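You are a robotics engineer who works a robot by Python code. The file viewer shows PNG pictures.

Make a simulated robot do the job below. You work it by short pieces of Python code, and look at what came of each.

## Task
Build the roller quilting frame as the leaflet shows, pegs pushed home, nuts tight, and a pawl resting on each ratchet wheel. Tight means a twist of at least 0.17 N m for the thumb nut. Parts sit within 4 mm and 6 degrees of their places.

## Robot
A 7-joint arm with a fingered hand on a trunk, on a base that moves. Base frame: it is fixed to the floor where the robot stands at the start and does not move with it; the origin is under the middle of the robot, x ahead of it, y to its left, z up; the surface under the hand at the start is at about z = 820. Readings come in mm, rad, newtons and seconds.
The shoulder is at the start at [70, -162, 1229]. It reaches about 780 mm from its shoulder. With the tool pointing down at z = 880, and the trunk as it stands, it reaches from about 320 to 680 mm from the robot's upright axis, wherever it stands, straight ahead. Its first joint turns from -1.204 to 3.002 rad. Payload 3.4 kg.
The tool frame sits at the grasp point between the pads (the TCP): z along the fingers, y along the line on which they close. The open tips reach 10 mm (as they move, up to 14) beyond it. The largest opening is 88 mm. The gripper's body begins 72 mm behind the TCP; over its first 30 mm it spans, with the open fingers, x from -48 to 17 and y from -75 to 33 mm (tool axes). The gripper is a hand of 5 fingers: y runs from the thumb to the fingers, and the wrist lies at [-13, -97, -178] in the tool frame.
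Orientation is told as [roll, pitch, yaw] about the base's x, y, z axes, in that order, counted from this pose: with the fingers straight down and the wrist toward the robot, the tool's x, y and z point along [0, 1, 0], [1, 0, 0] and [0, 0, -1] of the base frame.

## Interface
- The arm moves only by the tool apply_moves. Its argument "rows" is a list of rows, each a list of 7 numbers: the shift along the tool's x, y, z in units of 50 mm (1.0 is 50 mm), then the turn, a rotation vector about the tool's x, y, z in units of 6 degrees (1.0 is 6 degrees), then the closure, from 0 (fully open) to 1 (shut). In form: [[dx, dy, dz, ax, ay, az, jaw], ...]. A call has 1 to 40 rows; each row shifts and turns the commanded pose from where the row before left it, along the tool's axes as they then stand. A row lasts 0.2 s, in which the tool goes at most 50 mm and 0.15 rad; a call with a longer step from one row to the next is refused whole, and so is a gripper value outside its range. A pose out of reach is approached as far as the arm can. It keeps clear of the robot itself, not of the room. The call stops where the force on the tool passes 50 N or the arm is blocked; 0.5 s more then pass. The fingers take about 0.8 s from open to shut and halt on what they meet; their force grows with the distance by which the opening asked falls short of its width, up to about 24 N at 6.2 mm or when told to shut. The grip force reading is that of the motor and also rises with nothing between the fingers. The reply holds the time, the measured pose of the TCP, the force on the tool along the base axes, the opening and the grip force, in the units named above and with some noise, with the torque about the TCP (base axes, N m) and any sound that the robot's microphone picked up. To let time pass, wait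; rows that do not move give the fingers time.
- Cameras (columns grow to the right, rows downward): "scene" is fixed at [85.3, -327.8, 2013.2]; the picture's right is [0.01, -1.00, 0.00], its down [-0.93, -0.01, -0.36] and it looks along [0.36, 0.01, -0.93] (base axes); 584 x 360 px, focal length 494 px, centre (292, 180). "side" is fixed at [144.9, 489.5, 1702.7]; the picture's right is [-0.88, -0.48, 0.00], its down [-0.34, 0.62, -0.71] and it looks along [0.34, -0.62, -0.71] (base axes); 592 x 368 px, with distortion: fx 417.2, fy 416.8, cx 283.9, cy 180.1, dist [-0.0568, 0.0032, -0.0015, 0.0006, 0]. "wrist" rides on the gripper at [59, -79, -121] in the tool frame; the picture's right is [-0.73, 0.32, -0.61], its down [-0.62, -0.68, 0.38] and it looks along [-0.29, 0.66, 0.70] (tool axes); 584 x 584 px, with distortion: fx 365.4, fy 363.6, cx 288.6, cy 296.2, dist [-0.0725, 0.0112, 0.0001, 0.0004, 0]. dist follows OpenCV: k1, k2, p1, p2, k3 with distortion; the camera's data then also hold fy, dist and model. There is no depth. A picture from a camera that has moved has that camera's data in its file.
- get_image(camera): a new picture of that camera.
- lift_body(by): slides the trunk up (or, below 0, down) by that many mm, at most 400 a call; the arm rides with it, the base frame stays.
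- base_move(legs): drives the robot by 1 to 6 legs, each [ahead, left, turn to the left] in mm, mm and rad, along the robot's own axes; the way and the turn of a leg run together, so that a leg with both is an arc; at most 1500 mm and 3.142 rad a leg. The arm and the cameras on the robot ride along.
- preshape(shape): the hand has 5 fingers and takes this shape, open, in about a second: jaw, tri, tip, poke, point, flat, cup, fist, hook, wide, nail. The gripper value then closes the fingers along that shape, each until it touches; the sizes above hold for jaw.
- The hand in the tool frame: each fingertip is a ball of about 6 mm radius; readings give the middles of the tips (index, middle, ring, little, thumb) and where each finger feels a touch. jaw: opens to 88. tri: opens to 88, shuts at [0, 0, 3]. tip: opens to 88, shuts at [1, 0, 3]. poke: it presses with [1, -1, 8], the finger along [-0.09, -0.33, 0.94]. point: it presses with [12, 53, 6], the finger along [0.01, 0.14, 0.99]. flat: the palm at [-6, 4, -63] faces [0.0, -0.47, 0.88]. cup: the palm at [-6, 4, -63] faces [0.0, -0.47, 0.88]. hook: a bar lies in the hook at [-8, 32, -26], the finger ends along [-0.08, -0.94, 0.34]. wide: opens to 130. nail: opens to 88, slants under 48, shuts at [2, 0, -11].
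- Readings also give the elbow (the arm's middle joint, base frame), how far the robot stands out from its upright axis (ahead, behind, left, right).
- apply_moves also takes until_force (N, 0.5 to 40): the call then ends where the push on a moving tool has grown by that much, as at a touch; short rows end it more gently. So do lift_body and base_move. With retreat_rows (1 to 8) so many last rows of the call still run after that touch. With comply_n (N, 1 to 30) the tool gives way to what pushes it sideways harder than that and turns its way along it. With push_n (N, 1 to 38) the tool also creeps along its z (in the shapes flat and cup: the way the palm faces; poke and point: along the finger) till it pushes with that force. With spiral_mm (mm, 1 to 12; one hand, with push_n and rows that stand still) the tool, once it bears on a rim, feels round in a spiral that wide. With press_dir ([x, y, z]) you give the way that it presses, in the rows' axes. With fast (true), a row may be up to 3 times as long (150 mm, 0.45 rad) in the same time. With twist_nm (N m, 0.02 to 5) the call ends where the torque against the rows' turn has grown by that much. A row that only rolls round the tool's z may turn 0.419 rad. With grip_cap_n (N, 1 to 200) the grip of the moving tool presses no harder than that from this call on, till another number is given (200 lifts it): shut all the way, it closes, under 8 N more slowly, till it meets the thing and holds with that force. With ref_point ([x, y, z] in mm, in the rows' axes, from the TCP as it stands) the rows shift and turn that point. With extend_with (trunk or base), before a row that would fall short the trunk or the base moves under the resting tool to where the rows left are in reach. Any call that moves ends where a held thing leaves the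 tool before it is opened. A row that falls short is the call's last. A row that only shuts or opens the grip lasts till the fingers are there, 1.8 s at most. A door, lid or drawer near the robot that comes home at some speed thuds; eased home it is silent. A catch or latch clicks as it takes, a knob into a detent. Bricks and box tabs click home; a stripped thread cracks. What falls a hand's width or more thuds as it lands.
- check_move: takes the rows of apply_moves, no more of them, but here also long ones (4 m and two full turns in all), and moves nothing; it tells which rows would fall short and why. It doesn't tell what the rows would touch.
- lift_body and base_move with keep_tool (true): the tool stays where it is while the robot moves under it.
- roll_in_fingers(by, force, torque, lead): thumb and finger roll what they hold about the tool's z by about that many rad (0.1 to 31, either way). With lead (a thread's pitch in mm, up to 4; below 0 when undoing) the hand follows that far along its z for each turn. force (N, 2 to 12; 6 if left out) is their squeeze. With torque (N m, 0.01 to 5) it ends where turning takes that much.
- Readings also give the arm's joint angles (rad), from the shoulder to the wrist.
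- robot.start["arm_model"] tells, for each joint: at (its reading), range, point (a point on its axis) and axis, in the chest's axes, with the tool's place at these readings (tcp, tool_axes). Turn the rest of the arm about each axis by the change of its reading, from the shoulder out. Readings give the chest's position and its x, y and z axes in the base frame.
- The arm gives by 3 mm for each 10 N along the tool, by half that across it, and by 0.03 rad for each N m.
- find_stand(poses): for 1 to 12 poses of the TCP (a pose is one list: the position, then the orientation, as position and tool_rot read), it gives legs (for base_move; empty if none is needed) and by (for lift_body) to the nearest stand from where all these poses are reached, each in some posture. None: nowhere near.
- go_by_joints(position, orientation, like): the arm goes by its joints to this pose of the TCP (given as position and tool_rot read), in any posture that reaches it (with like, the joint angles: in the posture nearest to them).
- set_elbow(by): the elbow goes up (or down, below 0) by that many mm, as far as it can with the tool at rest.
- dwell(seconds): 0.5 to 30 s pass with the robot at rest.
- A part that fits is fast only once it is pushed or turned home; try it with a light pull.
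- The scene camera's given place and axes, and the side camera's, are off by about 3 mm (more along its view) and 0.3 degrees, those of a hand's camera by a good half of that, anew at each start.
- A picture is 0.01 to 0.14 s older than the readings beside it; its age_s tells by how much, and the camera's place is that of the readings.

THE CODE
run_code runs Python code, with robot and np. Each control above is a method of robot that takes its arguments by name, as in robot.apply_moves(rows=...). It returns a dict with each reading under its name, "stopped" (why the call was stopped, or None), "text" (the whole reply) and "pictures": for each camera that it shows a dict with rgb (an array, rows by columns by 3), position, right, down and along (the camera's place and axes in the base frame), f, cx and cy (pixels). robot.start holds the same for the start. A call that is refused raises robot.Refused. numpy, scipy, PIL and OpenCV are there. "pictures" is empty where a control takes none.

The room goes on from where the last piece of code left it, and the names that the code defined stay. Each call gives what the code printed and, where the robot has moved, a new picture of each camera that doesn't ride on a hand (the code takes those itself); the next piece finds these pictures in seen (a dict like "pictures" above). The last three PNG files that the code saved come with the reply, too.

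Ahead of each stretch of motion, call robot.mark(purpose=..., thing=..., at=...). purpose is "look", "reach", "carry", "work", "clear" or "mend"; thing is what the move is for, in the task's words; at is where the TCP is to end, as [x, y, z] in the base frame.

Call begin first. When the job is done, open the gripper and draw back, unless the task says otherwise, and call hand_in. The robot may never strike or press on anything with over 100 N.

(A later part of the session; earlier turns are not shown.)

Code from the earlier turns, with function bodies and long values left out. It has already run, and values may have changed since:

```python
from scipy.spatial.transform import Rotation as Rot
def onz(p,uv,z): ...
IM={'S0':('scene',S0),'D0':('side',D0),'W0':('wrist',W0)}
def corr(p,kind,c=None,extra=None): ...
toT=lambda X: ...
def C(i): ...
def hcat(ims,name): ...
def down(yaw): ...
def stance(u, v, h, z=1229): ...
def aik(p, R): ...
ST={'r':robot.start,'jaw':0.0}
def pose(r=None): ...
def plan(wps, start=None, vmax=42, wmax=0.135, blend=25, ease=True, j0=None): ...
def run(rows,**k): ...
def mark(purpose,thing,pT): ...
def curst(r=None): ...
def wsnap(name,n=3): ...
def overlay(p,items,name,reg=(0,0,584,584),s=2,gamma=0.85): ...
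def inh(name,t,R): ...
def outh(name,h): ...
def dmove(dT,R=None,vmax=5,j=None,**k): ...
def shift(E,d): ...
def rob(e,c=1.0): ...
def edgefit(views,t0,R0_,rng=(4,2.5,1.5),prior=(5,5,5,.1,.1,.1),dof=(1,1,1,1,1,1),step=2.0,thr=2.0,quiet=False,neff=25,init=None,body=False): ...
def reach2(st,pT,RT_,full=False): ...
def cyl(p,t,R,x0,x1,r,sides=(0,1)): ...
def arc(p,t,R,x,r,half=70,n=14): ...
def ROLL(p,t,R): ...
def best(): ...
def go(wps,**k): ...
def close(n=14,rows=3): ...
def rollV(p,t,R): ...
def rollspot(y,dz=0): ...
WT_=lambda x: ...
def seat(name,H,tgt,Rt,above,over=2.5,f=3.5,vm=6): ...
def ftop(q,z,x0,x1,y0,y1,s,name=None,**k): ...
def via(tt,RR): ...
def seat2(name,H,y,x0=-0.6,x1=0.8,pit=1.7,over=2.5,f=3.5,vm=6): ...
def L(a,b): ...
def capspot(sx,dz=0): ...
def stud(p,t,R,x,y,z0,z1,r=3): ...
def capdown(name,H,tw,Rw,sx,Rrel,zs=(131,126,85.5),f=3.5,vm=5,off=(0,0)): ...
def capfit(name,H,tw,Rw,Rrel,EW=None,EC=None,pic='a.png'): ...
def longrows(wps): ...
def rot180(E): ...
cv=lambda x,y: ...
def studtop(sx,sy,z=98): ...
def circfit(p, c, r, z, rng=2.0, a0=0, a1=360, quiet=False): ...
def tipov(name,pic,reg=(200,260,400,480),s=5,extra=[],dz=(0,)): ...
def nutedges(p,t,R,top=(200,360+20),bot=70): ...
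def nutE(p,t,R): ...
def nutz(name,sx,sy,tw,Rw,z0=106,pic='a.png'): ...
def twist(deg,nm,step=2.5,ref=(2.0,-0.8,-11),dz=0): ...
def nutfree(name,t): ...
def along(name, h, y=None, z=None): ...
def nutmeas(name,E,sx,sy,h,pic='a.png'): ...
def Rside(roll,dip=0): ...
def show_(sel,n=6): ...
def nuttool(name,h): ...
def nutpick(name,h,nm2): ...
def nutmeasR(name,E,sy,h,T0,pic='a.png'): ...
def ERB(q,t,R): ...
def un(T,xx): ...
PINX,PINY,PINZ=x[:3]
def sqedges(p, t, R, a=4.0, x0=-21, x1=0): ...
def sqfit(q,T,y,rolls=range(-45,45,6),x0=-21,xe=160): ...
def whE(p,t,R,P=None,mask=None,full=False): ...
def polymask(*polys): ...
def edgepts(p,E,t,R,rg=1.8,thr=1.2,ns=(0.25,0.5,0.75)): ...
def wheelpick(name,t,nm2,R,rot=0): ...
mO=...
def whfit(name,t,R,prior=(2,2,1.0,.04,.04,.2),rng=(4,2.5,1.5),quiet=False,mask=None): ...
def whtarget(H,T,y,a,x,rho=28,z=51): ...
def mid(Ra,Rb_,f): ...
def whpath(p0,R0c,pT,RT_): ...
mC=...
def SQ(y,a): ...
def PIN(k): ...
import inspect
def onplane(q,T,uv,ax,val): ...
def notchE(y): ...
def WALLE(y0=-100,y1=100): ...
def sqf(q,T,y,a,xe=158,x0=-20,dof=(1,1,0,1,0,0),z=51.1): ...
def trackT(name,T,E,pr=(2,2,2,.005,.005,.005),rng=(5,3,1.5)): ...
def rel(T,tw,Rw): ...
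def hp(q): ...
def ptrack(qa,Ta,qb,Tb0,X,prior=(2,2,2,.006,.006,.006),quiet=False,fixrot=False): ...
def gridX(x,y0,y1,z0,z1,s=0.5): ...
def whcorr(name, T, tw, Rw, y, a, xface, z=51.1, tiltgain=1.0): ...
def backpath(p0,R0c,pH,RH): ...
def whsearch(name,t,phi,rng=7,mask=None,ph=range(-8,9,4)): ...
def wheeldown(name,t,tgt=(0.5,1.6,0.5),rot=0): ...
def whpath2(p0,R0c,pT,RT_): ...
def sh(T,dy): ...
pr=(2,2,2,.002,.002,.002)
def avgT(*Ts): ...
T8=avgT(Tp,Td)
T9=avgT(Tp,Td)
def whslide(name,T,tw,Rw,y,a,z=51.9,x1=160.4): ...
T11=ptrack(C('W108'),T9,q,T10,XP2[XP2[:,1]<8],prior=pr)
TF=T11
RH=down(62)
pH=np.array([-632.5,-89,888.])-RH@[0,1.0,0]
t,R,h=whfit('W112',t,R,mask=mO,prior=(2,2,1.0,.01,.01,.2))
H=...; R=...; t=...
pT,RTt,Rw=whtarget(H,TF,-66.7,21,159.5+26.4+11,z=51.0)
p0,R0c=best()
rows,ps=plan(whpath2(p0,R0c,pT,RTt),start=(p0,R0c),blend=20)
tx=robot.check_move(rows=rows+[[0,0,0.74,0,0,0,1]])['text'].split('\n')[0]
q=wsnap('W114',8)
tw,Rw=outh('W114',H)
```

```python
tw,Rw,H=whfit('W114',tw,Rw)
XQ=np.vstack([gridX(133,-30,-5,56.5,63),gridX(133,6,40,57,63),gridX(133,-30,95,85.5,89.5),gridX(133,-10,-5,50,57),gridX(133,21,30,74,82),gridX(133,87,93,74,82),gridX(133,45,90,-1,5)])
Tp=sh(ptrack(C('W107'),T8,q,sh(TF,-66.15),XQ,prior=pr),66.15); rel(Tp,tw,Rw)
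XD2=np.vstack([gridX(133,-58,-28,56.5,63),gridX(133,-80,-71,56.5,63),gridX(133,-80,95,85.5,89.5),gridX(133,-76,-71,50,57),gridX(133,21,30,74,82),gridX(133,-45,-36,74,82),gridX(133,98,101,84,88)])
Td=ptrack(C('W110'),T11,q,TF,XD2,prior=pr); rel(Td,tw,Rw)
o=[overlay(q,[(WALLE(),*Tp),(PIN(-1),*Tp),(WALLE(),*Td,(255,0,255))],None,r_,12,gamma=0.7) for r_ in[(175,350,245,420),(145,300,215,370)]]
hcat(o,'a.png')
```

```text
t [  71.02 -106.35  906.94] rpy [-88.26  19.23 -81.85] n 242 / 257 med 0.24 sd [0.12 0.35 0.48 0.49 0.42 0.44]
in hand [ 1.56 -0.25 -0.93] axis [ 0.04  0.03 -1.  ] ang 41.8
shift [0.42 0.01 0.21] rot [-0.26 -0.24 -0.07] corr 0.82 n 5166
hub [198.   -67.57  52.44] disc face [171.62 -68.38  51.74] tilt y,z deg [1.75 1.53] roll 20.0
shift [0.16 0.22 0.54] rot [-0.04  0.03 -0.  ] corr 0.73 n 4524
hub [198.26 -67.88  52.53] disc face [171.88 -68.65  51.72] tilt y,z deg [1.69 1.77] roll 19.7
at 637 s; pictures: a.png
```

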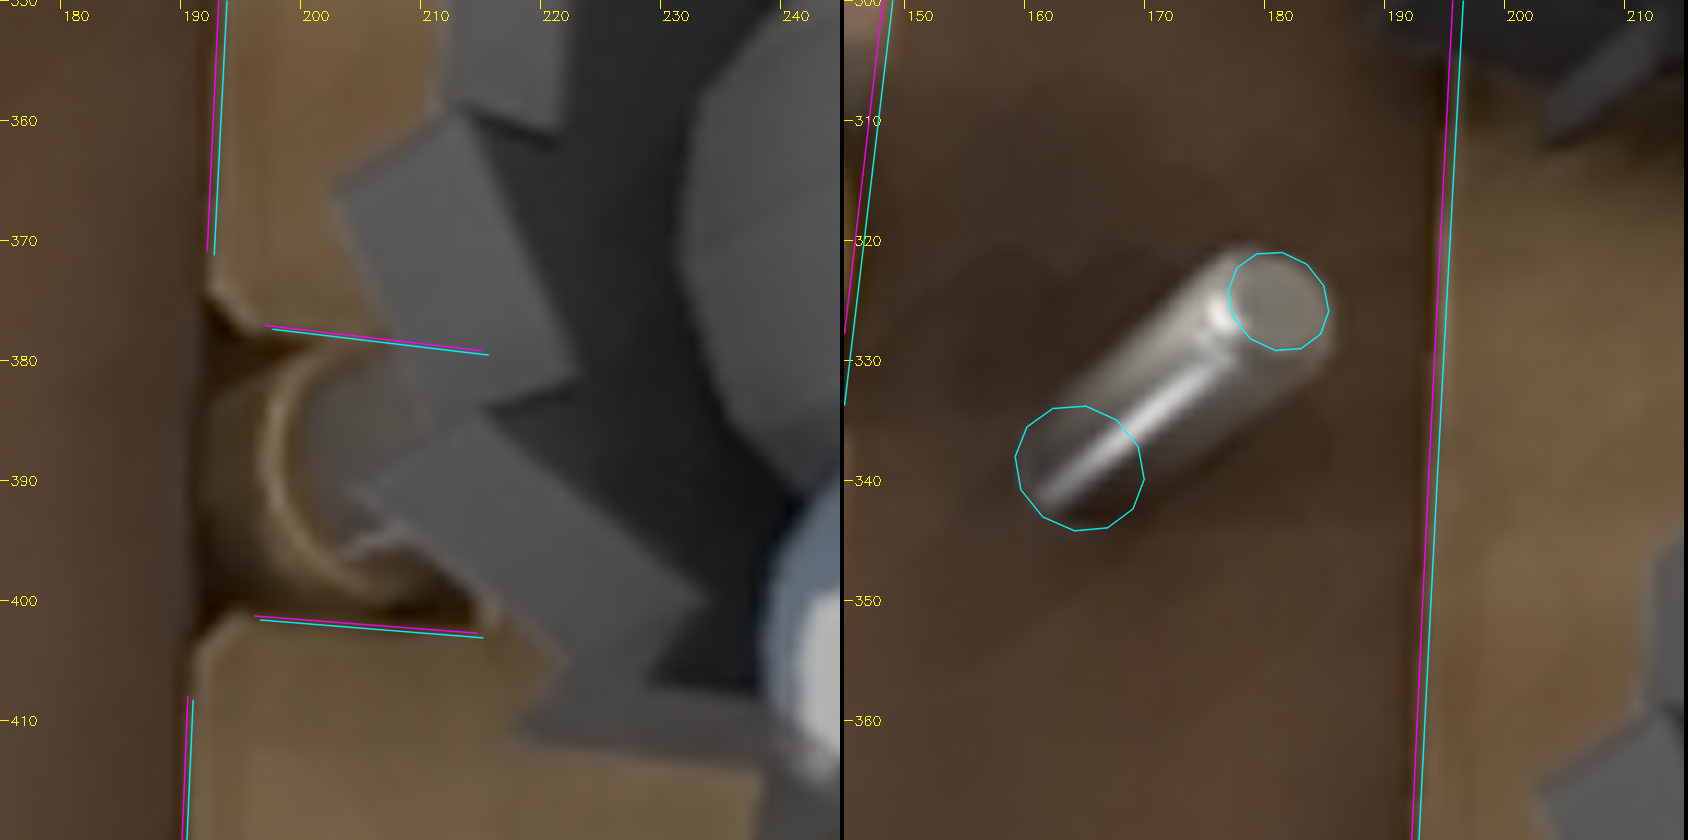

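```python
T12=avgT(Tp,Td)
st,p1,R1=whcorr('W114',T12,tw,Rw,-65.7,20.7,162.2,z=51.6)
rows,_=plan([(p1,R1,None)],start=st,vmax=3.5,wmax=0.02)
r=run(rows,until_force=2.5)
q=wsnap('W115',8)
tw,Rw,H=whfit('W115',*outh('W115',H))
XS=np.vstack([XQ+[0,-66.15,0],gridX(133,-102,-97,40,88)])
Tp=sh(ptrack(C('W108'),T9,q,sh(T12,-66.15),XQ,prior=pr),66.15); rel(Tp,tw,Rw)
Td=ptrack(C('W114'),T12,q,T12,XS,prior=pr); rel(Td,tw,Rw)
```

```text
t 638.4 stop None | T [  62.19 -105.77  903.6 ] yaw 3.48 z [-1.   -0.05  0.02] | F [-0.25 -0.19 -0.5 ] M [-0.03 -0.02  0.03] w 13.8 g 8.6 q [ 2.04  2.47 -2.36  1.64  2.66 -0.96  0.09]
    touch: [[7.0, 9.8, 4.2], [-4.6, 8.2, 3.1], -, -, [1.4, -12.4, 3.3]]
    joints allow a turn about the tool's z of: [1.571, -0.524]
t [  61.14 -105.21  906.04] rpy [-91.34  18.72 -85.68] n 247 / 271 med 0.27 sd [0.12 0.36 0.48 0.48 0.45 0.47]
in hand [ 1.49 -0.35 -0.75] axis [ 0.02  0.03 -1.  ] ang 43.2
shift [-0.69  0.12 -0.42] rot [ 0.03 -0.18 -0.05] corr 0.64 n 5166
hub [189.12 -65.64  51.86] disc face [162.73 -65.17  52.54] tilt y,z deg [-1.03 -1.47] roll 19.3
shift [ 0.15 -0.23  0.08] rot [-0.03  0.15  0.07] corr 0.73 n 6126
hub [188.27 -65.4   51.66] disc face [161.88 -64.87  52.18] tilt y,z deg [-1.15 -1.14] roll 19.4
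at 638 s; pictures: scene, side
```

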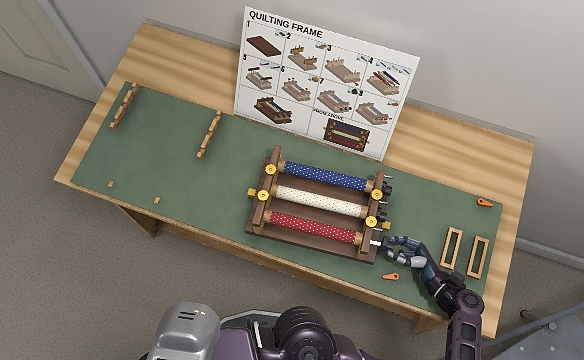

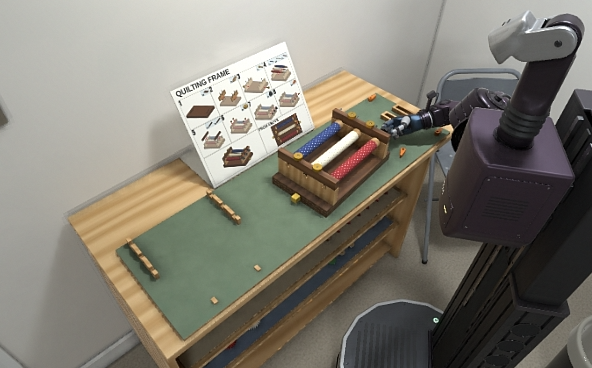

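```python
T13=avgT(Tp,Td)
r=whslide('W115',T13,tw,Rw,-65.7,20.5,z=51.8,x1=160.8)
q=wsnap('W116',8)
tw,Rw,H=whfit('W116',*outh('W116',H))
T14=ptrack(C('W115'),T13,q,T13,XS,prior=pr); rel(T14,tw,Rw)
overlay(q,[(WALLE(),*T14),(whE(q,tw,Rw,mask=mC),tw,Rw,(255,0,255))],'a.png',(100,200,380,514),4,gamma=0.7);
```

```text
t 642.8 stop stopped in row 18: the force on the tool changed by as much as was asked; the commanded pose now lies on the row's line, as far along as the tool got | T [  31.22 -108.01  905.4 ] yaw 3.99 z [-1.   -0.07  0.  ] | F [ 2.18  0.43 -0.1 ] M [-0.02 -0.04  0.02] w 14.6 g 11.9 q [ 2.04  2.48 -2.39  1.76  2.62 -0.86  0.1 ]
    touch: [[7.1, 9.6, 3.4], [-4.7, 8.7, 4.8], -, -, [0.3, -12.7, 3.2]]
    joints allow a turn about the tool's z of: [1.745, -0.524]
    stopped in row 18: the force on the tool changed by as much as was asked; the commanded pose now lies on the row's line, as far along as the tool got
t [  31.7  -108.17  905.72] rpy [-89.73  22.8  -83.9 ] n 231 / 257 med 0.31 sd [0.14 0.37 0.49 0.46 0.51 0.48]
in hand [ 1.08 -0.26 -0.96] axis [ 0.02  0.03 -1.  ] ang 40.0
shift [-0.03 -0.25 -0.64] rot [ 0.03 -0.11 -0.02] corr 0.59 n 6126
hub [159.13 -65.21  52.05] disc face [132.73 -65.28  51.99] tilt y,z deg [0.16 0.11] roll 23.4
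at 643 s; pictures: scene, side, a.png
```

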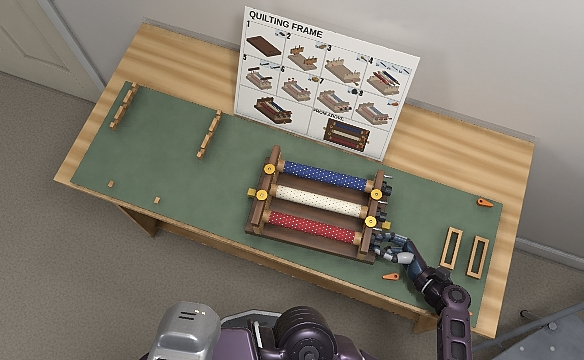

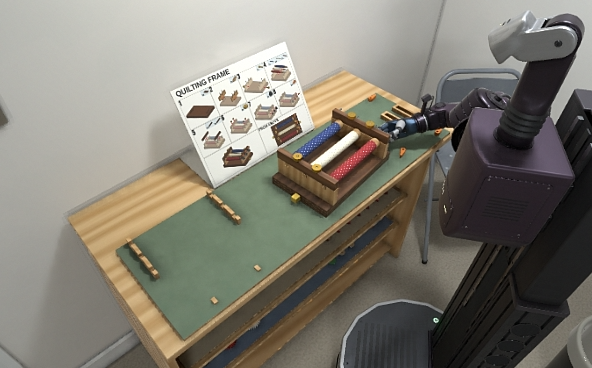

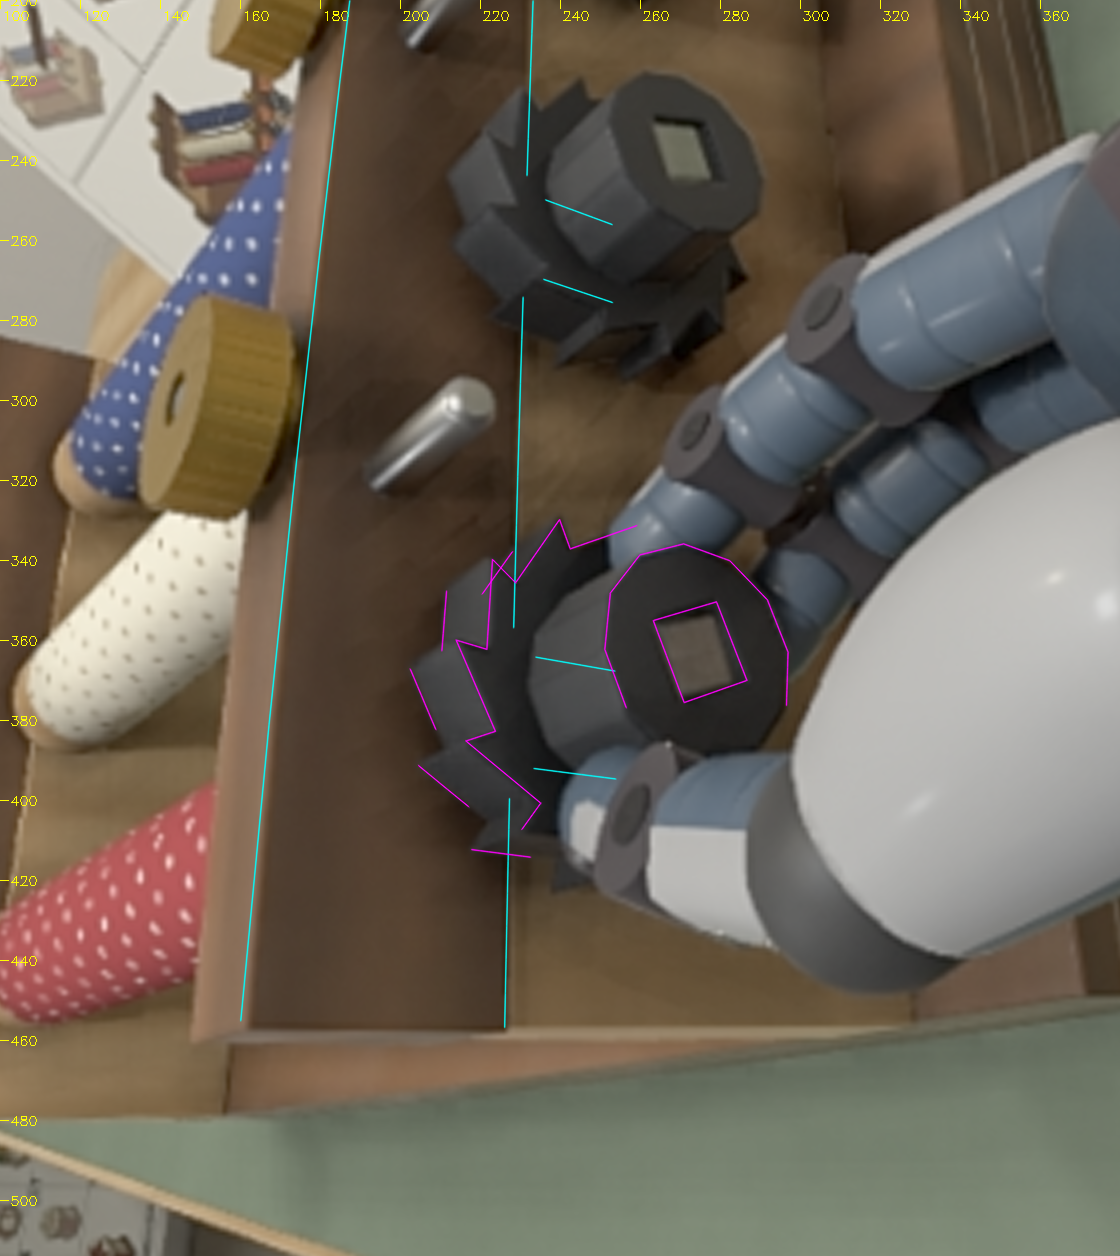

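```python
TF=T14; Rf=TF[1]
print(IM['W110'][1]['r']['fingertips'], curst()[0])
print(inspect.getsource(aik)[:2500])
PW={1:(np.array([98.6,-150.5]),202),2:(np.array([258.4,-174]),0),3:(np.array([248.5,103.5]),0)}
def pawlpick(k,z=840.5):
    c,a=PW[k]; d=np.array([np.cos(np.radians(a)),np.sin(np.radians(a))]); return np.r_[c+d*12.5,z],down((a+90+180)%360-180)
def pawlplace(k,rho=18,x=149):
    R=Rside(rho); return TF[0]+TF[1]@[x,PINY+66*k,PINZ]-R@[0,12.5,0],R
p0,R0c=best()
for k in (1,2,3):
    pp,Rp=pawlpick(k)
    rows,ps=plan([(p0+Rf@[35,0,0],None,None),(p0+Rf@[50,0,40],mid(R0c,Rp,.15),None),(pp+[0,0,60],Rp,None),(pp,None,None)],start=(p0,R0c))
    print(k,len(rows),robot.check_move(rows=rows[:40])['text'].split('\ntime')[0][:700])
```

```text
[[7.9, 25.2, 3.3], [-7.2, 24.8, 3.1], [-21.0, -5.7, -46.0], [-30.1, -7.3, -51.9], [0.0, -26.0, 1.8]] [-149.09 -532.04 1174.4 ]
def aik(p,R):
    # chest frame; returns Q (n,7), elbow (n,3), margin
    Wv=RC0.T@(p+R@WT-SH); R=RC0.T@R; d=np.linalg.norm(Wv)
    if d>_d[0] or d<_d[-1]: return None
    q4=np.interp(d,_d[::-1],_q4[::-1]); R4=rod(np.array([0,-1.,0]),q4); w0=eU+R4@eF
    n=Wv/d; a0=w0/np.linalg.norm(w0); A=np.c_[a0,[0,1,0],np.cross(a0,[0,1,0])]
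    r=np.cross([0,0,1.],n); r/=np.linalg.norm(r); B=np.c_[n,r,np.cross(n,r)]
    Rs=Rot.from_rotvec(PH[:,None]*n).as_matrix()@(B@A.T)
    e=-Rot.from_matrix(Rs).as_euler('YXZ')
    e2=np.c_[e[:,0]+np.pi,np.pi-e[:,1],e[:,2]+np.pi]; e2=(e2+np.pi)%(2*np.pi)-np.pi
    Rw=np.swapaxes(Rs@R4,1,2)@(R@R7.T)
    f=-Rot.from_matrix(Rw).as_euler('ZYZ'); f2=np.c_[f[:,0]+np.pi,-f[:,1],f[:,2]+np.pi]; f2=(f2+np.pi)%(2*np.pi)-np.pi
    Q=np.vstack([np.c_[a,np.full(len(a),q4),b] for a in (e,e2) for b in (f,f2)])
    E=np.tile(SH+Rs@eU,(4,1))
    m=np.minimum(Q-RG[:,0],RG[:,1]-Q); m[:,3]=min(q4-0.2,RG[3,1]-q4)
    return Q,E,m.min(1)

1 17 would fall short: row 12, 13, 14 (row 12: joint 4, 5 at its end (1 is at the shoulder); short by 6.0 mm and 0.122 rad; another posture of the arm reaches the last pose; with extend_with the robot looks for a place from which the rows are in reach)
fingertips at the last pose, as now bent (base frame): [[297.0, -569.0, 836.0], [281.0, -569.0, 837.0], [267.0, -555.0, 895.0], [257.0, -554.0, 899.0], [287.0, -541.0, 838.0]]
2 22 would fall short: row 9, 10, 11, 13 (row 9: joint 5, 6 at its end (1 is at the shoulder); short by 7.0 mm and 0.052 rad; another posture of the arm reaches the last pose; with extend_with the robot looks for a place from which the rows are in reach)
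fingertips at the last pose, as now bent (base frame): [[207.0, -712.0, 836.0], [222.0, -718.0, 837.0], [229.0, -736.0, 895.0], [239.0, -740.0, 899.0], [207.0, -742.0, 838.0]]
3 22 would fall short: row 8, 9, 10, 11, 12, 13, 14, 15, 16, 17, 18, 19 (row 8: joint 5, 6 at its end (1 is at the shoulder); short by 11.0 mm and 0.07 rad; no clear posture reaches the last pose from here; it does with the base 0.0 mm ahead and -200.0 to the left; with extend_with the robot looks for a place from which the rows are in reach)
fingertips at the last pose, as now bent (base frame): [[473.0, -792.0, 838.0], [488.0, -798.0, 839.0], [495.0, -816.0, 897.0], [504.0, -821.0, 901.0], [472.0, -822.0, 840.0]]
at 643 s; pictures: scene, side
```

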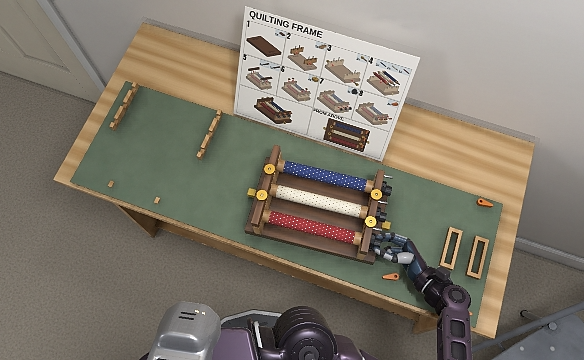

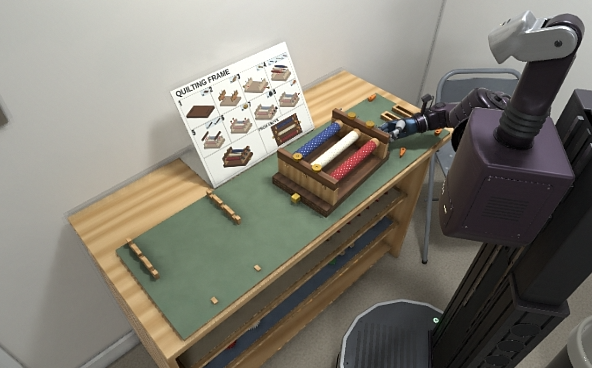

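```python
def reach3(st,pT,RT_,full=False,br=None):
    c,Rc=st; r=aik(Rc.T@(np.array(pT,float)-c),Rc.T@RT_)
    if r is None: return (-9,None,None) if full else -9
    Q,E,m=r; Ew=E@Rc.T+c
    ok=(Ew[:,2]>1000)&~((E[:,0]<190)&(E[:,1]>-200))&(Q[:,5]<0)
    if br is not None: ok&=br(Q)
    m=np.where(ok,m,-5); i=m.argmax()
    return (m[i],Q[i],Ew[i]) if full else m[i]
import itertools,time
t0=time.time(); RES=[]
tg=[pawlpick(1),pawlpick(2),pawlpick(3),pawlplace(-1),pawlplace(0),pawlplace(1)]
for u,v,h,z in itertools.product([-250,-150,-50,30,100],[-520,-600],[-20,0,19,35],[1100,1175,1250,1325,1400,1450]):
    st=stance(u,v,h,z); RES.append(((u,v,h,z),[reach3(st,*g) for g in tg]))
print(time.time()-t0)
A=np.array([r_[1] for r_ in RES])
for nm,f in [('p1+place',lambda a:np.minimum(a[:,0],a[:,3:].max(1))),('p2+place',lambda a:np.minimum(a[:,1],a[:,3:].max(1))),('p3+place',lambda a:np.minimum(a[:,2],a[:,3:].max(1))),('all',lambda a:a.min(1))]:
    s=f(A); print(nm)
    for i in np.argsort(-s)[:7]: print('  ',RES[i][0],np.round(A[i],2))
for i,r_ in enumerate(RES):
    if r_[0][:3]==(-150,-520,35): print(r_[0],np.round(A[i],2))
```

```text
1.4924671649932861
p1+place
   (-150, -600, 35, 1250) [ 0.31 -0.03 -9.    0.35  0.32  0.16]
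   (-250, -600, 19, 1100) [ 0.33 -9.   -9.    0.27  0.15  0.1 ]
   (-150, -600, 35, 1175) [ 0.26  0.04 -9.    0.42  0.38  0.34]
   (-250, -600, 19, 1175) [ 0.34 -9.   -9.    0.24  0.17 -9.  ]
   (-150, -600, 35, 1325) [ 0.29 -9.   -9.    0.24  0.07 -9.  ]
   (-150, -520, 35, 1250) [ 0.2   0.05 -9.    0.36  0.37  0.36]
   (-250, -520, 19, 1250) [ 0.27 -9.   -9.    0.2   0.18  0.05]
p2+place
   (100, -520, 0, 1325) [-0.08  0.86 -9.    0.82  0.74  0.48]
   (100, -520, 19, 1325) [ 0.07  0.78 -9.    0.9   0.86  0.79]
   (100, -600, 19, 1250) [-0.07  0.76 -9.    0.86  0.88  0.76]
   (100, -600, 19, 1325) [-0.01  0.74 -9.    0.85  0.72 -9.  ]
   (30, -520, 0, 1325) [-0.06  0.74 -9.    0.83  0.72  0.53]
   (30, -520, 0, 1250) [-0.01  0.73 -9.    0.74  0.82  0.76]
   (30, -520, 19, 1325) [ 0.04  0.72 -9.    0.8   0.76  0.68]
p3+place
   (100, -520, 35, 1175) [0.03 0.33 0.3  0.25 0.46 0.7 ]
   (100, -520, 35, 1100) [0.   0.21 0.26 0.05 0.27 0.53]
   (100, -520, 19, 1175) [0.07 0.35 0.24 0.34 0.57 0.84]
   (100, -520, 35, 1250) [0.01 0.22 0.23 0.51 0.7  0.93]
   (100, -520, 19, 1100) [0.03 0.22 0.23 0.15 0.39 0.66]
   (30, -520, 35, 1100) [-9.    0.3   0.08  0.11  0.31  0.56]
   (30, -520, 35, 1175) [-0.06  0.43  0.08  0.3   0.5   0.73]
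all
   (100, -520, 19, 1175) [0.07 0.35 0.24 0.34 0.57 0.84]
   (30, -520, 19, 1100) [0.05 0.39 0.05 0.16 0.4  0.66]
   (100, -520, 19, 1100) [0.03 0.22 0.23 0.15 0.39 0.66]
   (100, -520, 35, 1175) [0.03 0.33 0.3  0.25 0.46 0.7 ]
   (100, -520, 35, 1250) [0.01 0.22 0.23 0.51 0.7  0.93]
   (100, -520, 35, 1100) [0.   0.21 0.26 0.05 0.27 0.53]
   (30, -520, 35, 1175) [-0.06  0.43  0.08  0.3   0.5   0.73]
(-150, -520, 35, 1100) [-9.    0.1  -9.    0.44  0.46  0.47]
(-150, -520, 35, 1175) [ 0.01  0.17 -9.    0.29  0.36  0.4 ]
(-150, -520, 35, 1250) [ 0.2   0.05 -9.    0.36  0.37  0.36]
(-150, -520, 35, 1325) [ 0.19  0.07 -9.    0.29  0.28  0.19]
(-150, -520, 35, 1400) [ 0.21 -9.   -9.    0.09 -9.   -9.  ]
(-150, -520, 35, 1450) [ 0.31 -9.   -9.   -9.   -9.   -9.  ]
at 643 s; pictures: none, as the robot has not moved
```

```python
def dppath(st,poses,q0=None,step=0.45,show_=True):
    c,Rc=st; prev=None; back=[]
    for p_,R_,*_ in poses:
        r=aik(Rc.T@(np.array(p_,float)-c),Rc.T@R_)
        if r is None: return -9,None
        Q,E_,m=r; Ew=E_@Rc.T+c; ok=(m>-0.1)&(Ew[:,2]>985)&~((E_[:,0]<190)&(E_[:,1]>-200)); Q,m,Ew=Q[ok],m[ok],Ew[ok]
        if len(Q)==0: return -8,None
        if prev is None:
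            sc=m.copy() if q0 is None else np.where(np.abs(Q-q0).max(1)<step,m,-7); bi=None
        else:
            D=np.abs(Q[:,None]-prev[0][None]).max(2); S=np.where(D<step,prev[1][None]-0.01*D,-7); bi=S.argmax(1); sc=np.minimum(S.max(1),m)
        prev=(Q,sc); back.append((Q,bi,Ew))
    i=prev[1].argmax(); s=prev[1][i]; out=[]
    for Q,bi,Ew in back[::-1]:
        out.append(np.r_[Q[i],Ew[i]]); i=bi[i] if bi is not None else None
    return s,np.array(out[::-1])
c0,Rc0=curst(); q0=np.array(ST['r']['joint angles'])
pp,Rp=pawlpick(1)
for dz in (60,90,120,150,200,270):
    st=(c0+[0,0,dz],Rc0); pA=p0+Rf@[35,0,0]+[0,0,dz]
    rows,ps=plan([(pp+[10,0,70],Rp,None),(pp,None,None)],start=(pA,R0c),vmax=25,wmax=0.08)
    s,Qs=dppath(st,[(pA,R0c)]+ps,q0)
    print(dz,'go %.2f'%s, None if Qs is None else Qs[-1].round(2))
    for k in (-1,0,1):
        pl,Rl=pawlplace(k)
        rows,ps=plan([(pp+[10,0,70],Rp,None),(pl+Rf@[45,0,10],Rl,None),(pl,None,None)],start=(pp,Rp),vmax=25,wmax=0.08)
        s,Qs=dppath(st,[(pp,Rp)]+ps); print('    place',k,'%.2f'%s,None if Qs is None else Qs[-1].round(2))
```

```text
60 go -0.08 [  -1.21    1.69    0.04    2.3     0.54   -1.42    3.08  165.21 -169.99 1220.58]
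    place -1 -0.10 [   2.39    2.64   -2.36    1.59   -0.81    1.08   -3.05  170.39 -422.68 1029.72]
    place 0 -0.10 [   2.73    2.64   -2.28    1.41   -1.11    1.25   -2.89  128.28 -358.83  988.63]
    place 1 -0.10 [   0.84    1.42   -2.07    1.15   -2.11   -1.21   -0.87  161.69 -174.03 1175.5 ]
90 go -7.00 [   1.23    1.44   -2.44    2.2     0.5    -1.4     3.08  161.33 -169.41 1223.5 ]
    place -1 -0.13 [   2.26    2.43   -2.65    1.48   -0.36    0.94    2.85  203.92 -390.75 1100.58]
    place 0 -0.14 [   2.72    2.6    -2.38    1.29    2.13   -1.22    0.11  133.02 -352.51 1023.05]
    place 1 -0.07 [   2.94    1.91    2.54    1.01   -2.67   -1.05   -0.63  174.54 -219.13 1144.08]
120 go -7.00 [   1.3     1.26   -2.65    2.1     0.51   -1.29   -3.02  123.15 -138.36 1241.34]
    place -1 -0.10 [   0.56    1.36   -2.22    1.35   -1.88   -1.46   -1.3   165.1  -186.49 1210.67]
    place 0 -0.12 [   2.78    2.6    -2.43    1.15    2.14   -1.25    0.    124.3  -341.07 1048.04]
    place 1 -0.13 [   3.01    2.43   -2.65    0.82    2.23   -1.25   -0.09  115.08 -265.38 1066.72]
150 go -7.00 [   1.18    1.16   -2.62    1.99    0.51   -1.22   -2.94   99.91 -128.1  1249.38]
    place -1 -0.09 [  -0.4     0.34    0.9     1.2     1.98   -1.4    -0.04   96.79 -389.3  1056.42]
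    place 0 -0.09 [  -0.23    0.49    0.81    0.97    1.97   -1.38   -0.07   95.87 -322.88 1062.76]
    place 1 -9.00 None
200 go -7.00 [   1.06    0.96   -2.66    1.78    0.55   -1.07   -2.8    53.59 -117.92 1260.62]
    place -1 -0.02 [  -0.38    0.49    0.59    0.87    2.28   -1.34   -0.34  114.88 -355.13 1119.33]
    place 0 -9.00 None
    place 1 -9.00 None
270 go -7.00 [   0.83    0.79   -2.56    1.44    0.61   -0.92   -2.79   23.8  -139.63 1271.62]
    place -1 -9.00 None
    place 0 -9.00 None
    place 1 -9.00 None
at 643 s; pictures: none, as the robot has not moved
```

```python
np.set_printoptions(linewidth=170)
t0=time.time(); out=[]
def p1path(k,rho=18):
    pl,Rl=pawlplace(k,rho)
    return [(pp,Rp)]+plan([(pp+[0,0,50],None,None),(pp+[10,30,130],down(-15),None),(pl+Rf@[50,0,25],Rl,None),(pl+Rf@[25,0,0],None,None),(pl,None,None)],start=(pp,Rp),vmax=30,wmax=0.12)[1]
PA={k:p1path(k) for k in (-1,0,1)}
for u,v,h,z in itertools.product([-250,-150,-50,50],[-530,-620,-700],[0,19,35,50],[1100,1175,1250,1325]):
    st=stance(u,v,h,z); m1=reach3(st,pp,Rp)
    if m1<0.1: continue
    for k in (-1,0):
        if reach3(st,*pawlplace(k))<0.1: continue
        s,Qs=dppath(st,PA[k]); out.append((s,(u,v,h,z),k,None if Qs is None else Qs[[0,-1],:7].round(1).tolist()))
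print(time.time()-t0,len(out))
for o in sorted(out,key=lambda a:-a[0])[:14]: print('%.2f'%o[0],o[1:])
```

```text
11.645158052444458 144
0.30 ((-50, -700, 50, 1175), -1, [[-0.7, 2.1, -0.4, 2.0, -2.0, 1.0, -0.2], [1.1, 1.7, -2.2, 1.4, -2.0, -1.0, -0.9]])
0.21 ((-150, -700, 35, 1175), -1, [[-0.8, 2.0, -0.1, 1.9, 1.1, -1.1, 2.6], [-0.3, 1.5, -0.5, 1.1, 0.6, 1.1, 2.6]])
0.21 ((-50, -700, 50, 1100), 0, [[-0.3, 2.2, -0.6, 2.1, 1.3, -1.1, 2.7], [2.4, 2.1, -2.3, 1.3, 2.6, -0.8, 0.3]])
0.20 ((-50, -700, 50, 1175), 0, [[-0.7, 2.1, -0.4, 2.0, -2.0, 1.0, -0.2], [-0.5, 1.5, -0.5, 1.1, -2.2, -1.0, -0.6]])
0.18 ((-150, -700, 19, 1100), -1, [[-0.9, 2.3, 0.3, 1.9, 1.3, -1.2, 2.5], [0.3, 1.2, -0.3, 1.3, 2.6, -0.9, 0.3]])
0.17 ((-150, -700, 50, 1100), -1, [[0.1, 2.1, -1.1, 2.0, 1.1, -1.0, 2.5], [2.2, 2.3, -2.0, 1.3, 2.6, -1.1, 0.2]])
0.17 ((-50, -700, 50, 1100), -1, [[-0.3, 2.2, -0.6, 2.1, 1.3, -1.1, 2.7], [2.1, 2.2, -2.2, 1.6, 2.7, -0.7, 0.3]])
0.16 ((50, -700, 50, 1100), -1, [[-0.7, 2.3, -0.1, 2.0, -1.6, 1.1, -0.3], [0.2, 1.9, -1.1, 1.8, -1.7, -0.8, -1.1]])
0.14 ((-150, -620, 35, 1175), -1, [[-0.8, 2.1, -0.4, 2.2, -2.3, 1.0, -0.1], [0.3, 1.7, -1.5, 1.5, -2.1, -1.2, -1.0]])
0.13 ((-150, -620, 35, 1175), 0, [[-0.8, 2.1, -0.4, 2.2, -2.3, 1.0, -0.1], [-0.8, 1.5, -0.0, 1.2, -2.5, -1.0, -0.6]])
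0.13 ((-50, -700, 0, 1250), -1, [[1.5, 0.2, -2.4, 1.2, 1.3, -1.2, 2.5], [0.7, 0.4, -0.6, 0.7, 2.3, -0.9, 0.0]])
0.12 ((-150, -700, 50, 1175), -1, [[0.3, 1.9, -1.3, 1.9, 1.0, -1.0, 2.6], [2.4, 2.3, -2.3, 1.0, 2.6, -1.1, 0.0]])
0.11 ((50, -700, 19, 1325), -1, [[1.3, 0.3, -2.3, 1.1, 1.2, -1.2, 2.6], [0.9, 0.6, -1.9, 0.7, 0.9, 0.8, 2.3]])
0.11 ((-50, -700, 19, 1325), -1, [[1.3, 0.5, -2.4, 1.3, 1.1, -1.2, 2.7], [0.5, 0.6, -0.4, 0.5, 2.5, -1.1, -0.3]])
at 643 s; pictures: none, as the robot has not moved
```

```python
def dppath2(st,poses,q0=None,step=0.4,br=lambda Q:(Q[:,5]<0)):
    c,Rc=st; prev=None; back=[]
    for p_,R_,*_ in poses:
        r=aik(Rc.T@(np.array(p_,float)-c),Rc.T@R_)
        if r is None: return -9,None
        Q,E_,m=r; Ew=E_@Rc.T+c; ok=(m>-0.1)&(Ew[:,2]>985)&~((E_[:,0]<190)&(E_[:,1]>-200))&br(Q); Q,m,Ew=Q[ok],m[ok],Ew[ok]
        if len(Q)==0: return -8,None
        if prev is None:
            sc=m.copy() if q0 is None else np.where(np.abs(Q-q0).max(1)<step,m,-7); bi=None
        else:
            D=np.abs(Q[:,None]-prev[0][None]).max(2); S=np.where(D<step,prev[1][None]-0.01*D,-7); bi=S.argmax(1); sc=np.minimum(S.max(1),m)
        prev=(Q,sc); back.append((Q,bi,Ew))
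    i=prev[1].argmax(); s=prev[1][i]; out=[]
    for Q,bi,Ew in back[::-1]:
        out.append(np.r_[Q[i],Ew[i]]); i=bi[i] if bi is not None else None
    return s,np.array(out[::-1])
out=[]; t0=time.time()
for h in (-45,-30,-15,0,15,35):
    ps=[(pp,Rp)]+plan([(pp+[0,0,60],None,None),(pp+[0,0,150],down(h+15),None)],start=(pp,Rp),vmax=30,wmax=0.12)[1]
    for u,v,z in itertools.product([-350,-250,-150,-50,50],[-530,-600,-680],[1175,1250,1325,1400]):
        st=stance(u,v,h,z)
        if reach3(st,pp,Rp)<0.15: continue
        s,Qs=dppath2(st,ps); out.append((s,(u,v,h,z),None if Qs is None else Qs[[0,-1],:7].round(1).tolist()))
print(time.time()-t0,len(out))
for h in (-45,-30,-15,0,15,35):
    for o in sorted([o for o in out if o[1][2]==h],key=lambda a:-a[0])[:5]: print('%.2f'%o[0],o[1:])
```

```text
8.20435643196106 168
0.39 ((-350, -530, -45, 1325), [[1.1, 0.1, -2.1, 1.0, 0.7, -0.9, 1.9], [1.5, 0.4, -2.1, 1.5, 0.8, -0.7, 1.4]])
0.37 ((-350, -600, -45, 1250), [[1.2, -0.0, -1.9, 0.8, 0.8, -1.0, 1.7], [1.7, 0.2, -2.1, 1.3, 1.2, -0.7, 1.1]])
0.33 ((-350, -530, -45, 1250), [[1.4, 0.2, -2.1, 1.3, 0.8, -1.1, 2.0], [1.8, 0.4, -2.2, 1.7, 1.0, -0.7, 1.3]])
0.33 ((-350, -600, -45, 1175), [[1.5, 0.0, -2.2, 1.1, 1.1, -1.0, 1.8], [1.9, 0.2, -2.2, 1.4, 1.5, -0.7, 1.0]])
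0.30 ((-250, -530, -45, 1400), [[0.7, -0.1, -1.6, 0.7, 0.1, -1.0, 1.8], [1.4, 0.2, -2.2, 1.6, 0.5, -0.9, 1.8]])
0.44 ((-350, -530, -30, 1400), [[0.9, 0.3, -1.9, 0.8, 0.5, -0.8, 2.0], [1.3, 0.8, -2.0, 1.5, 0.6, -0.5, 1.2]])
0.40 ((-350, -600, -30, 1325), [[1.1, 0.2, -2.0, 0.8, 0.7, -0.9, 1.8], [1.5, 0.7, -2.1, 1.4, 1.0, -0.5, 0.9]])
0.34 ((-350, -600, -30, 1250), [[1.4, 0.3, -2.2, 1.2, 0.9, -1.0, 2.0], [1.7, 0.7, -2.1, 1.5, 1.2, -0.6, 0.9]])
0.34 ((-350, -530, -30, 1325), [[1.2, 0.5, -2.1, 1.3, 0.6, -1.0, 2.1], [1.6, 0.9, -2.1, 1.7, 0.8, -0.6, 1.1]])
0.34 ((-350, -680, -30, 1175), [[1.5, 0.1, -2.1, 0.8, 1.2, -1.0, 1.6], [1.7, 0.5, -1.9, 1.1, 1.5, -0.8, 0.5]])
0.40 ((-350, -530, -15, 1400), [[0.9, 0.7, -2.0, 1.1, 0.5, -0.9, 2.3], [1.3, 1.2, -2.0, 1.6, 0.8, -0.3, 0.8]])
0.38 ((-350, -680, -15, 1250), [[1.3, 0.5, -2.1, 0.9, 1.0, -0.9, 1.8], [1.5, 0.9, -1.8, 1.3, 1.5, -0.7, 0.1]])
0.38 ((-350, -600, -15, 1325), [[1.2, 0.6, -2.1, 1.1, 0.7, -0.9, 2.1], [1.5, 1.1, -2.1, 1.5, 1.3, -0.4, 0.4]])
0.38 ((-350, -600, -15, 1400), [[0.5, 0.1, 0.1, 0.6, -0.6, -0.8, 1.2], [0.4, 0.7, -0.3, 1.3, 0.9, -1.0, -0.2]])
0.33 ((-250, -680, -15, 1325), [[1.1, 0.2, -2.1, 0.8, 0.9, -1.0, 2.0], [1.6, 0.7, -2.2, 1.4, 1.1, -0.4, 0.9]])
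0.50 ((-350, -600, 0, 1400), [[0.8, 0.8, -1.9, 0.9, 0.6, -0.8, 2.2], [0.2, 1.2, -0.5, 1.3, 1.5, -0.6, -0.5]])
0.46 ((-350, -680, 0, 1325), [[1.1, 0.7, -1.9, 0.8, 0.9, -0.8, 1.9], [0.7, 1.1, -0.8, 1.2, 1.6, -0.8, -0.5]])
0.42 ((-350, -530, 0, 1400), [[0.8, 0.9, -1.9, 1.2, 0.4, -0.9, 2.4], [-0.4, 1.3, -0.1, 1.6, 1.6, -0.5, -0.5]])
0.34 ((-350, -600, 0, 1325), [[1.1, 1.0, -2.0, 1.3, 0.6, -0.9, 2.2], [1.3, 1.5, -1.9, 1.5, 1.9, -0.4, -0.4]])
0.34 ((-350, -680, 0, 1250), [[1.3, 0.9, -2.0, 1.2, 0.9, -1.0, 2.0], [0.9, 1.2, -0.9, 1.3, 1.6, -0.9, -0.3]])
0.53 ((-350, -600, 15, 1400), [[0.5, 1.0, -1.5, 1.0, 0.5, -0.7, 2.3], [-0.5, 1.0, 0.4, 1.2, 1.8, -0.9, -1.1]])
0.49 ((-350, -680, 15, 1325), [[1.0, 1.1, -1.9, 1.0, 0.8, -0.8, 2.1], [-0.1, 1.3, -0.1, 1.1, 1.9, -0.9, -1.0]])
0.48 ((-350, -600, 15, 1175), [[-0.6, 1.9, -0.3, 1.8, 0.8, -0.9, 2.4], [1.2, 1.9, -1.4, 1.6, 2.2, -0.9, -0.8]])
0.43 ((-250, -680, 15, 1400), [[0.9, 0.8, -2.0, 0.9, 0.8, -0.8, 2.3], [-0.0, 1.1, -0.2, 1.3, 1.6, -0.7, -0.7]])
0.42 ((-350, -530, 15, 1400), [[0.1, 1.1, -1.2, 1.3, 0.3, -0.9, 2.4], [-0.7, 0.8, 0.7, 1.4, 1.6, -1.0, -1.1]])
0.42 ((-250, -680, 35, 1400), [[0.3, 1.1, -1.2, 1.0, 0.6, -0.8, 2.4], [-0.7, 1.0, 0.6, 1.1, 1.9, -1.0, -1.3]])
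0.38 ((-250, -680, 35, 1175), [[-0.3, 1.9, -0.7, 1.8, 0.9, -0.9, 2.5], [1.2, 2.1, -1.5, 1.5, 2.4, -1.0, -1.1]])
0.37 ((-250, -680, 35, 1250), [[1.0, 0.2, 1.9, 1.6, -0.9, -0.7, -0.2], [2.6, 1.0, 2.0, 1.4, -2.1, -1.0, -2.4]])
0.34 ((-150, -680, 35, 1250), [[1.3, -0.0, 2.1, 1.8, -0.9, -0.5, -0.3], [2.3, 0.7, 2.1, 1.8, -1.7, -1.0, -2.6]])
0.31 ((-150, -680, 35, 1175), [[1.6, 0.0, 2.2, 1.9, -1.0, -0.4, -0.5], [2.6, 0.6, 2.0, 1.8, -1.9, -1.0, -2.5]])
at 643 s; pictures: none, as the robot has not moved
```

```python
out=[]; t0=time.time()
fam=lambda Q:(Q[:,5]<0)&(Q[:,2]<0.8)&(Q[:,4]>-0.3)
for h in (0,10,20,35):
    ps=[(pp,Rp)]+plan([(pp+[0,0,60],None,None),(pp+[0,0,150],down(h+5),None)],start=(pp,Rp),vmax=30,wmax=0.12)[1]
    for u,v,z in itertools.product([-250,-200,-150,-100,-50],[-560,-620,-680,-740],[1250,1300,1350,1400,1440]):
        st=stance(u,v,h,z)
        if reach3(st,pp,Rp)<0.15: continue
        s,Qs=dppath2(st,ps,br=fam); out.append((s,(u,v,h,z),None if Qs is None else Qs[[0,-1],:7].round(1).tolist()))
print(time.time()-t0,len(out))
for u in (-250,-200,-150,-100,-50):
  for v in (-560,-620,-680,-740):
    for o in sorted([o for o in out if o[1][:2]==(u,v)],key=lambda a:-a[0])[:1]: print('%.2f'%o[0],o[1:])
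```

```text
11.732810258865356 282
0.32 ((-250, -560, 0, 1440), [[0.8, 0.6, -2.0, 1.1, 0.5, -1.0, 2.6], [1.2, 1.2, -2.2, 1.7, -0.1, -0.4, 1.8]])
0.43 ((-250, -620, 10, 1440), [[0.7, 0.7, -1.9, 0.9, 0.6, -0.9, 2.4], [1.0, 1.3, -2.0, 1.5, -0.1, -0.1, 1.7]])
0.46 ((-250, -680, 35, 1400), [[0.3, 1.1, -1.2, 1.0, 0.6, -0.8, 2.4], [-0.7, 0.9, 0.7, 1.2, 1.7, -0.9, -1.1]])
0.42 ((-250, -740, 20, 1350), [[1.0, 0.8, -2.0, 0.8, 1.0, -0.8, 2.1], [0.1, 1.3, -0.3, 1.2, 1.7, -0.7, -0.5]])
0.23 ((-200, -560, 35, 1440), [[-0.4, 0.3, 0.3, 1.3, -0.3, -1.1, 1.7], [-0.9, 0.5, 0.7, 1.7, 1.5, -0.8, -1.0]])
0.35 ((-200, -620, 10, 1440), [[0.8, 0.6, -2.0, 1.0, 0.6, -0.9, 2.5], [1.2, 1.3, -2.2, 1.7, -0.1, -0.3, 1.8]])
0.43 ((-200, -680, 35, 1440), [[0.3, 0.9, -1.3, 0.8, 0.6, -0.8, 2.4], [-0.6, 0.8, 0.5, 1.3, 1.6, -0.8, -1.0]])
0.44 ((-200, -740, 35, 1400), [[0.7, 0.9, -1.9, 0.7, 1.1, -0.7, 2.3], [-0.4, 1.0, 0.5, 1.1, 1.6, -0.9, -1.0]])
0.17 ((-150, -560, 0, 1440), [[0.9, 0.4, -2.2, 1.1, 0.6, -1.1, 2.7], [1.2, 1.0, -2.2, 1.9, -0.0, -0.7, 1.9]])
0.26 ((-150, -620, 0, 1440), [[0.9, 0.3, -2.1, 0.8, 0.8, -1.0, 2.5], [1.3, 0.9, -2.3, 1.7, 0.1, -0.6, 1.8]])
0.39 ((-150, -680, 20, 1440), [[0.8, 0.6, -2.0, 0.7, 0.9, -0.9, 2.5], [1.1, 1.3, -2.1, 1.5, -0.1, -0.2, 1.7]])
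0.44 ((-150, -740, 35, 1400), [[0.8, 0.9, -1.9, 0.8, 1.0, -0.8, 2.4], [-0.4, 1.1, 0.3, 1.3, 1.6, -0.7, -0.7]])
0.11 ((-100, -560, 0, 1440), [[0.9, 0.3, -2.2, 1.1, 0.7, -1.2, 2.7], [1.3, 0.9, -2.3, 2.0, -0.0, -0.9, 2.0]])
0.22 ((-100, -620, 10, 1440), [[0.9, 0.4, -2.1, 1.0, 0.8, -1.1, 2.6], [1.2, 1.1, -2.2, 1.8, 0.0, -0.6, 1.8]])
0.31 ((-100, -680, 20, 1440), [[0.8, 0.5, -2.0, 0.7, 0.9, -1.0, 2.5], [1.2, 1.2, -2.2, 1.6, -0.1, -0.3, 1.8]])
0.34 ((-100, -740, 35, 1400), [[0.9, 0.8, -2.0, 0.8, 1.1, -0.9, 2.4], [-0.4, 1.2, 0.0, 1.4, 1.5, -0.5, -0.5]])
0.08 ((-50, -560, 0, 1440), [[0.9, 0.2, -2.3, 1.1, 0.8, -1.2, 2.8], [1.3, 0.7, -2.4, 2.0, 0.0, -1.0, 2.1]])
0.19 ((-50, -620, 0, 1440), [[0.9, 0.1, -2.2, 0.7, 0.9, -1.1, 2.5], [1.3, 0.7, -2.3, 1.8, 0.2, -0.9, 1.9]])
0.27 ((-50, -680, 20, 1440), [[0.9, 0.4, -2.1, 0.7, 1.0, -1.0, 2.5], [1.2, 1.1, -2.1, 1.7, 0.1, -0.4, 1.7]])
0.30 ((-50, -740, 35, 1400), [[0.9, 0.7, -2.0, 0.8, 1.1, -1.0, 2.5], [0.5, 1.4, -1.2, 1.5, 1.4, -0.2, 0.1]])
at 643 s; pictures: none, as the robot has not moved
```

```python
def relp(st,p,R): return st[1].T@(np.array(p,float)-st[0]),st[1].T@R
def absp(st,p,R): return st[0]+st[1]@p,st[1]@R
def emu(seq,q_=False):
    cur=curst(); p,R=pose(); rows=[]
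    for st,p_,R_ in seq:
        p2,R2=absp(cur,*relp(st,p_,R_))
        rows.append([float(x) for x in np.r_[R.T@(p2-p)/50,Rot.from_matrix(R.T@R2).as_rotvec(degrees=True)/6,1.0]]); p,R=p2,R2
    try: r=robot.check_move(rows=rows)
    except Exception as e: return str(e)[:200]
    return r['text'].split('\n')[0][:260]
S1=curst(); pW=p0+Rf@[35,0,0]
for s3 in [(-150,-690,35,1420),(-150,-690,20,1430),(-150,-740,35,1400),(-200,-680,35,1440),(-200,-680,20,1400),(-250,-680,35,1175),(-150,-700,19,1100),(-50,-700,0,1250)]:
    S3=stance(*s3)
    for nm,midw in [('direct',[]),('via down',[(S3,pp+[0,-20,200],down(20))])]:
        seq=[(S1,pW,R0c)]+midw+[(S3,pp+[0,0,70],Rp),(S3,pp,Rp)]
        print(s3,nm,emu(seq))
sd=corr(seen['side'],'side') if 'rgbf' not in seen['side'] else seen['side']
for uv in [(575,350),(590,340),(430,255),(405,300),(340,355)]: print(uv,toT(onz(sd,uv,0)[0]).round(0),toT(onz(sd,uv,300)[0]).round(0))
```

```text
(-150, -690, 35, 1420) direct would fall short: row 2, 3 (row 2: joint 5 at its end (1 is at the shoulder); short by 114.0 mm and 0.733 rad; another posture of the arm reaches the last pose; with extend_with the robot looks for a place from which the rows are in reach)
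(-150, -690, 35, 1420) via down every row is in reach
(-150, -690, 20, 1430) direct would fall short: row 2, 3 (row 2: joint 5 at its end (1 is at the shoulder); short by 157.0 mm and 0.82 rad; another posture of the arm reaches the last pose; with extend_with the robot looks for a place from which the rows are in reach)
(-150, -690, 20, 1430) via down every row is in reach
(-150, -740, 35, 1400) direct would fall short: row 2, 3 (row 2: joint 1, 5 at its end (1 is at the shoulder); short by 89.0 mm and 0.576 rad; another posture of the arm reaches the last pose; with extend_with the robot looks for a place from which the rows are in reach)
(-150, -740, 35, 1400) via down every row is in reach
(-200, -680, 35, 1440) direct would fall short: row 2, 3 (row 2: joint 5 at its end (1 is at the shoulder); short by 110.0 mm and 0.663 rad; another posture of the arm reaches the last pose; with extend_with the robot looks for a place from which the rows are in reach)
(-200, -680, 35, 1440) via down would fall short: row 3, 4 (row 3: joint 2, 3 at its end (1 is at the shoulder); short by 79.0 mm and 0.908 rad; another posture of the arm reaches the last pose; with extend_with the robot looks for a place from which the rows are in reach)
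(-200, -680, 20, 1400) direct would fall short: row 2, 3 (row 2: joint 5 at its end (1 is at the shoulder); short by 132.0 mm and 0.785 rad; another posture of the arm reaches the last pose; with extend_with the robot looks for a place from which the rows are in reach)
(-200, -680, 20, 1400) via down every row is in reach
(-250, -680, 35, 1175) direct would fall short: row 2, 3 (row 2: joint 2, 5 at its end (1 is at the shoulder); short by 7.0 mm and 0.087 rad; another posture of the arm reaches the last pose; with extend_with the robot looks for a place from which the rows are in reach)
(-250, -680, 35, 1175) via down every row is in reach
(-150, -700, 19, 1100) direct would fall short: row 2, 3 (row 2: joint 2, 5 at its end (1 is at the shoulder); short by 77.0 mm and 0.541 rad; another posture of the arm reaches the last pose; with extend_with the robot looks for a place from which the rows are in reach)
(-150, -700, 19, 1100) via down would fall short: row 3 (row 3: joint 6 at its end (1 is at the shoulder); short by 99.0 mm and 1.169 rad; another posture of the arm reaches the last pose; with extend_with the robot looks for a place from which the rows are in reach)
(-50, -700, 0, 1250) direct would fall short: row 2, 3 (row 2: joint 2, 5 at its end (1 is at the shoulder); short by 195.0 mm and 0.716 rad; another posture of the arm reaches the last pose; with extend_with the robot looks for a place from which the rows are in reach)
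(-50, -700, 0, 1250) via down every row is in reach
(575, 350) [ 508. -956.    0.] [ 268. -899.  300.]
(590, 340) [ 600. -985.   -0.] [ 344. -923.  300.]
(430, 255) [ 469. -253.    0.] [ 236. -320.  300.]
(405, 300) [ 178. -315.    0.] [  -4. -371.  300.]
(340, 355) [-223. -283.    0.] [-334. -345.  300.]
at 643 s; pictures: scene, side
```

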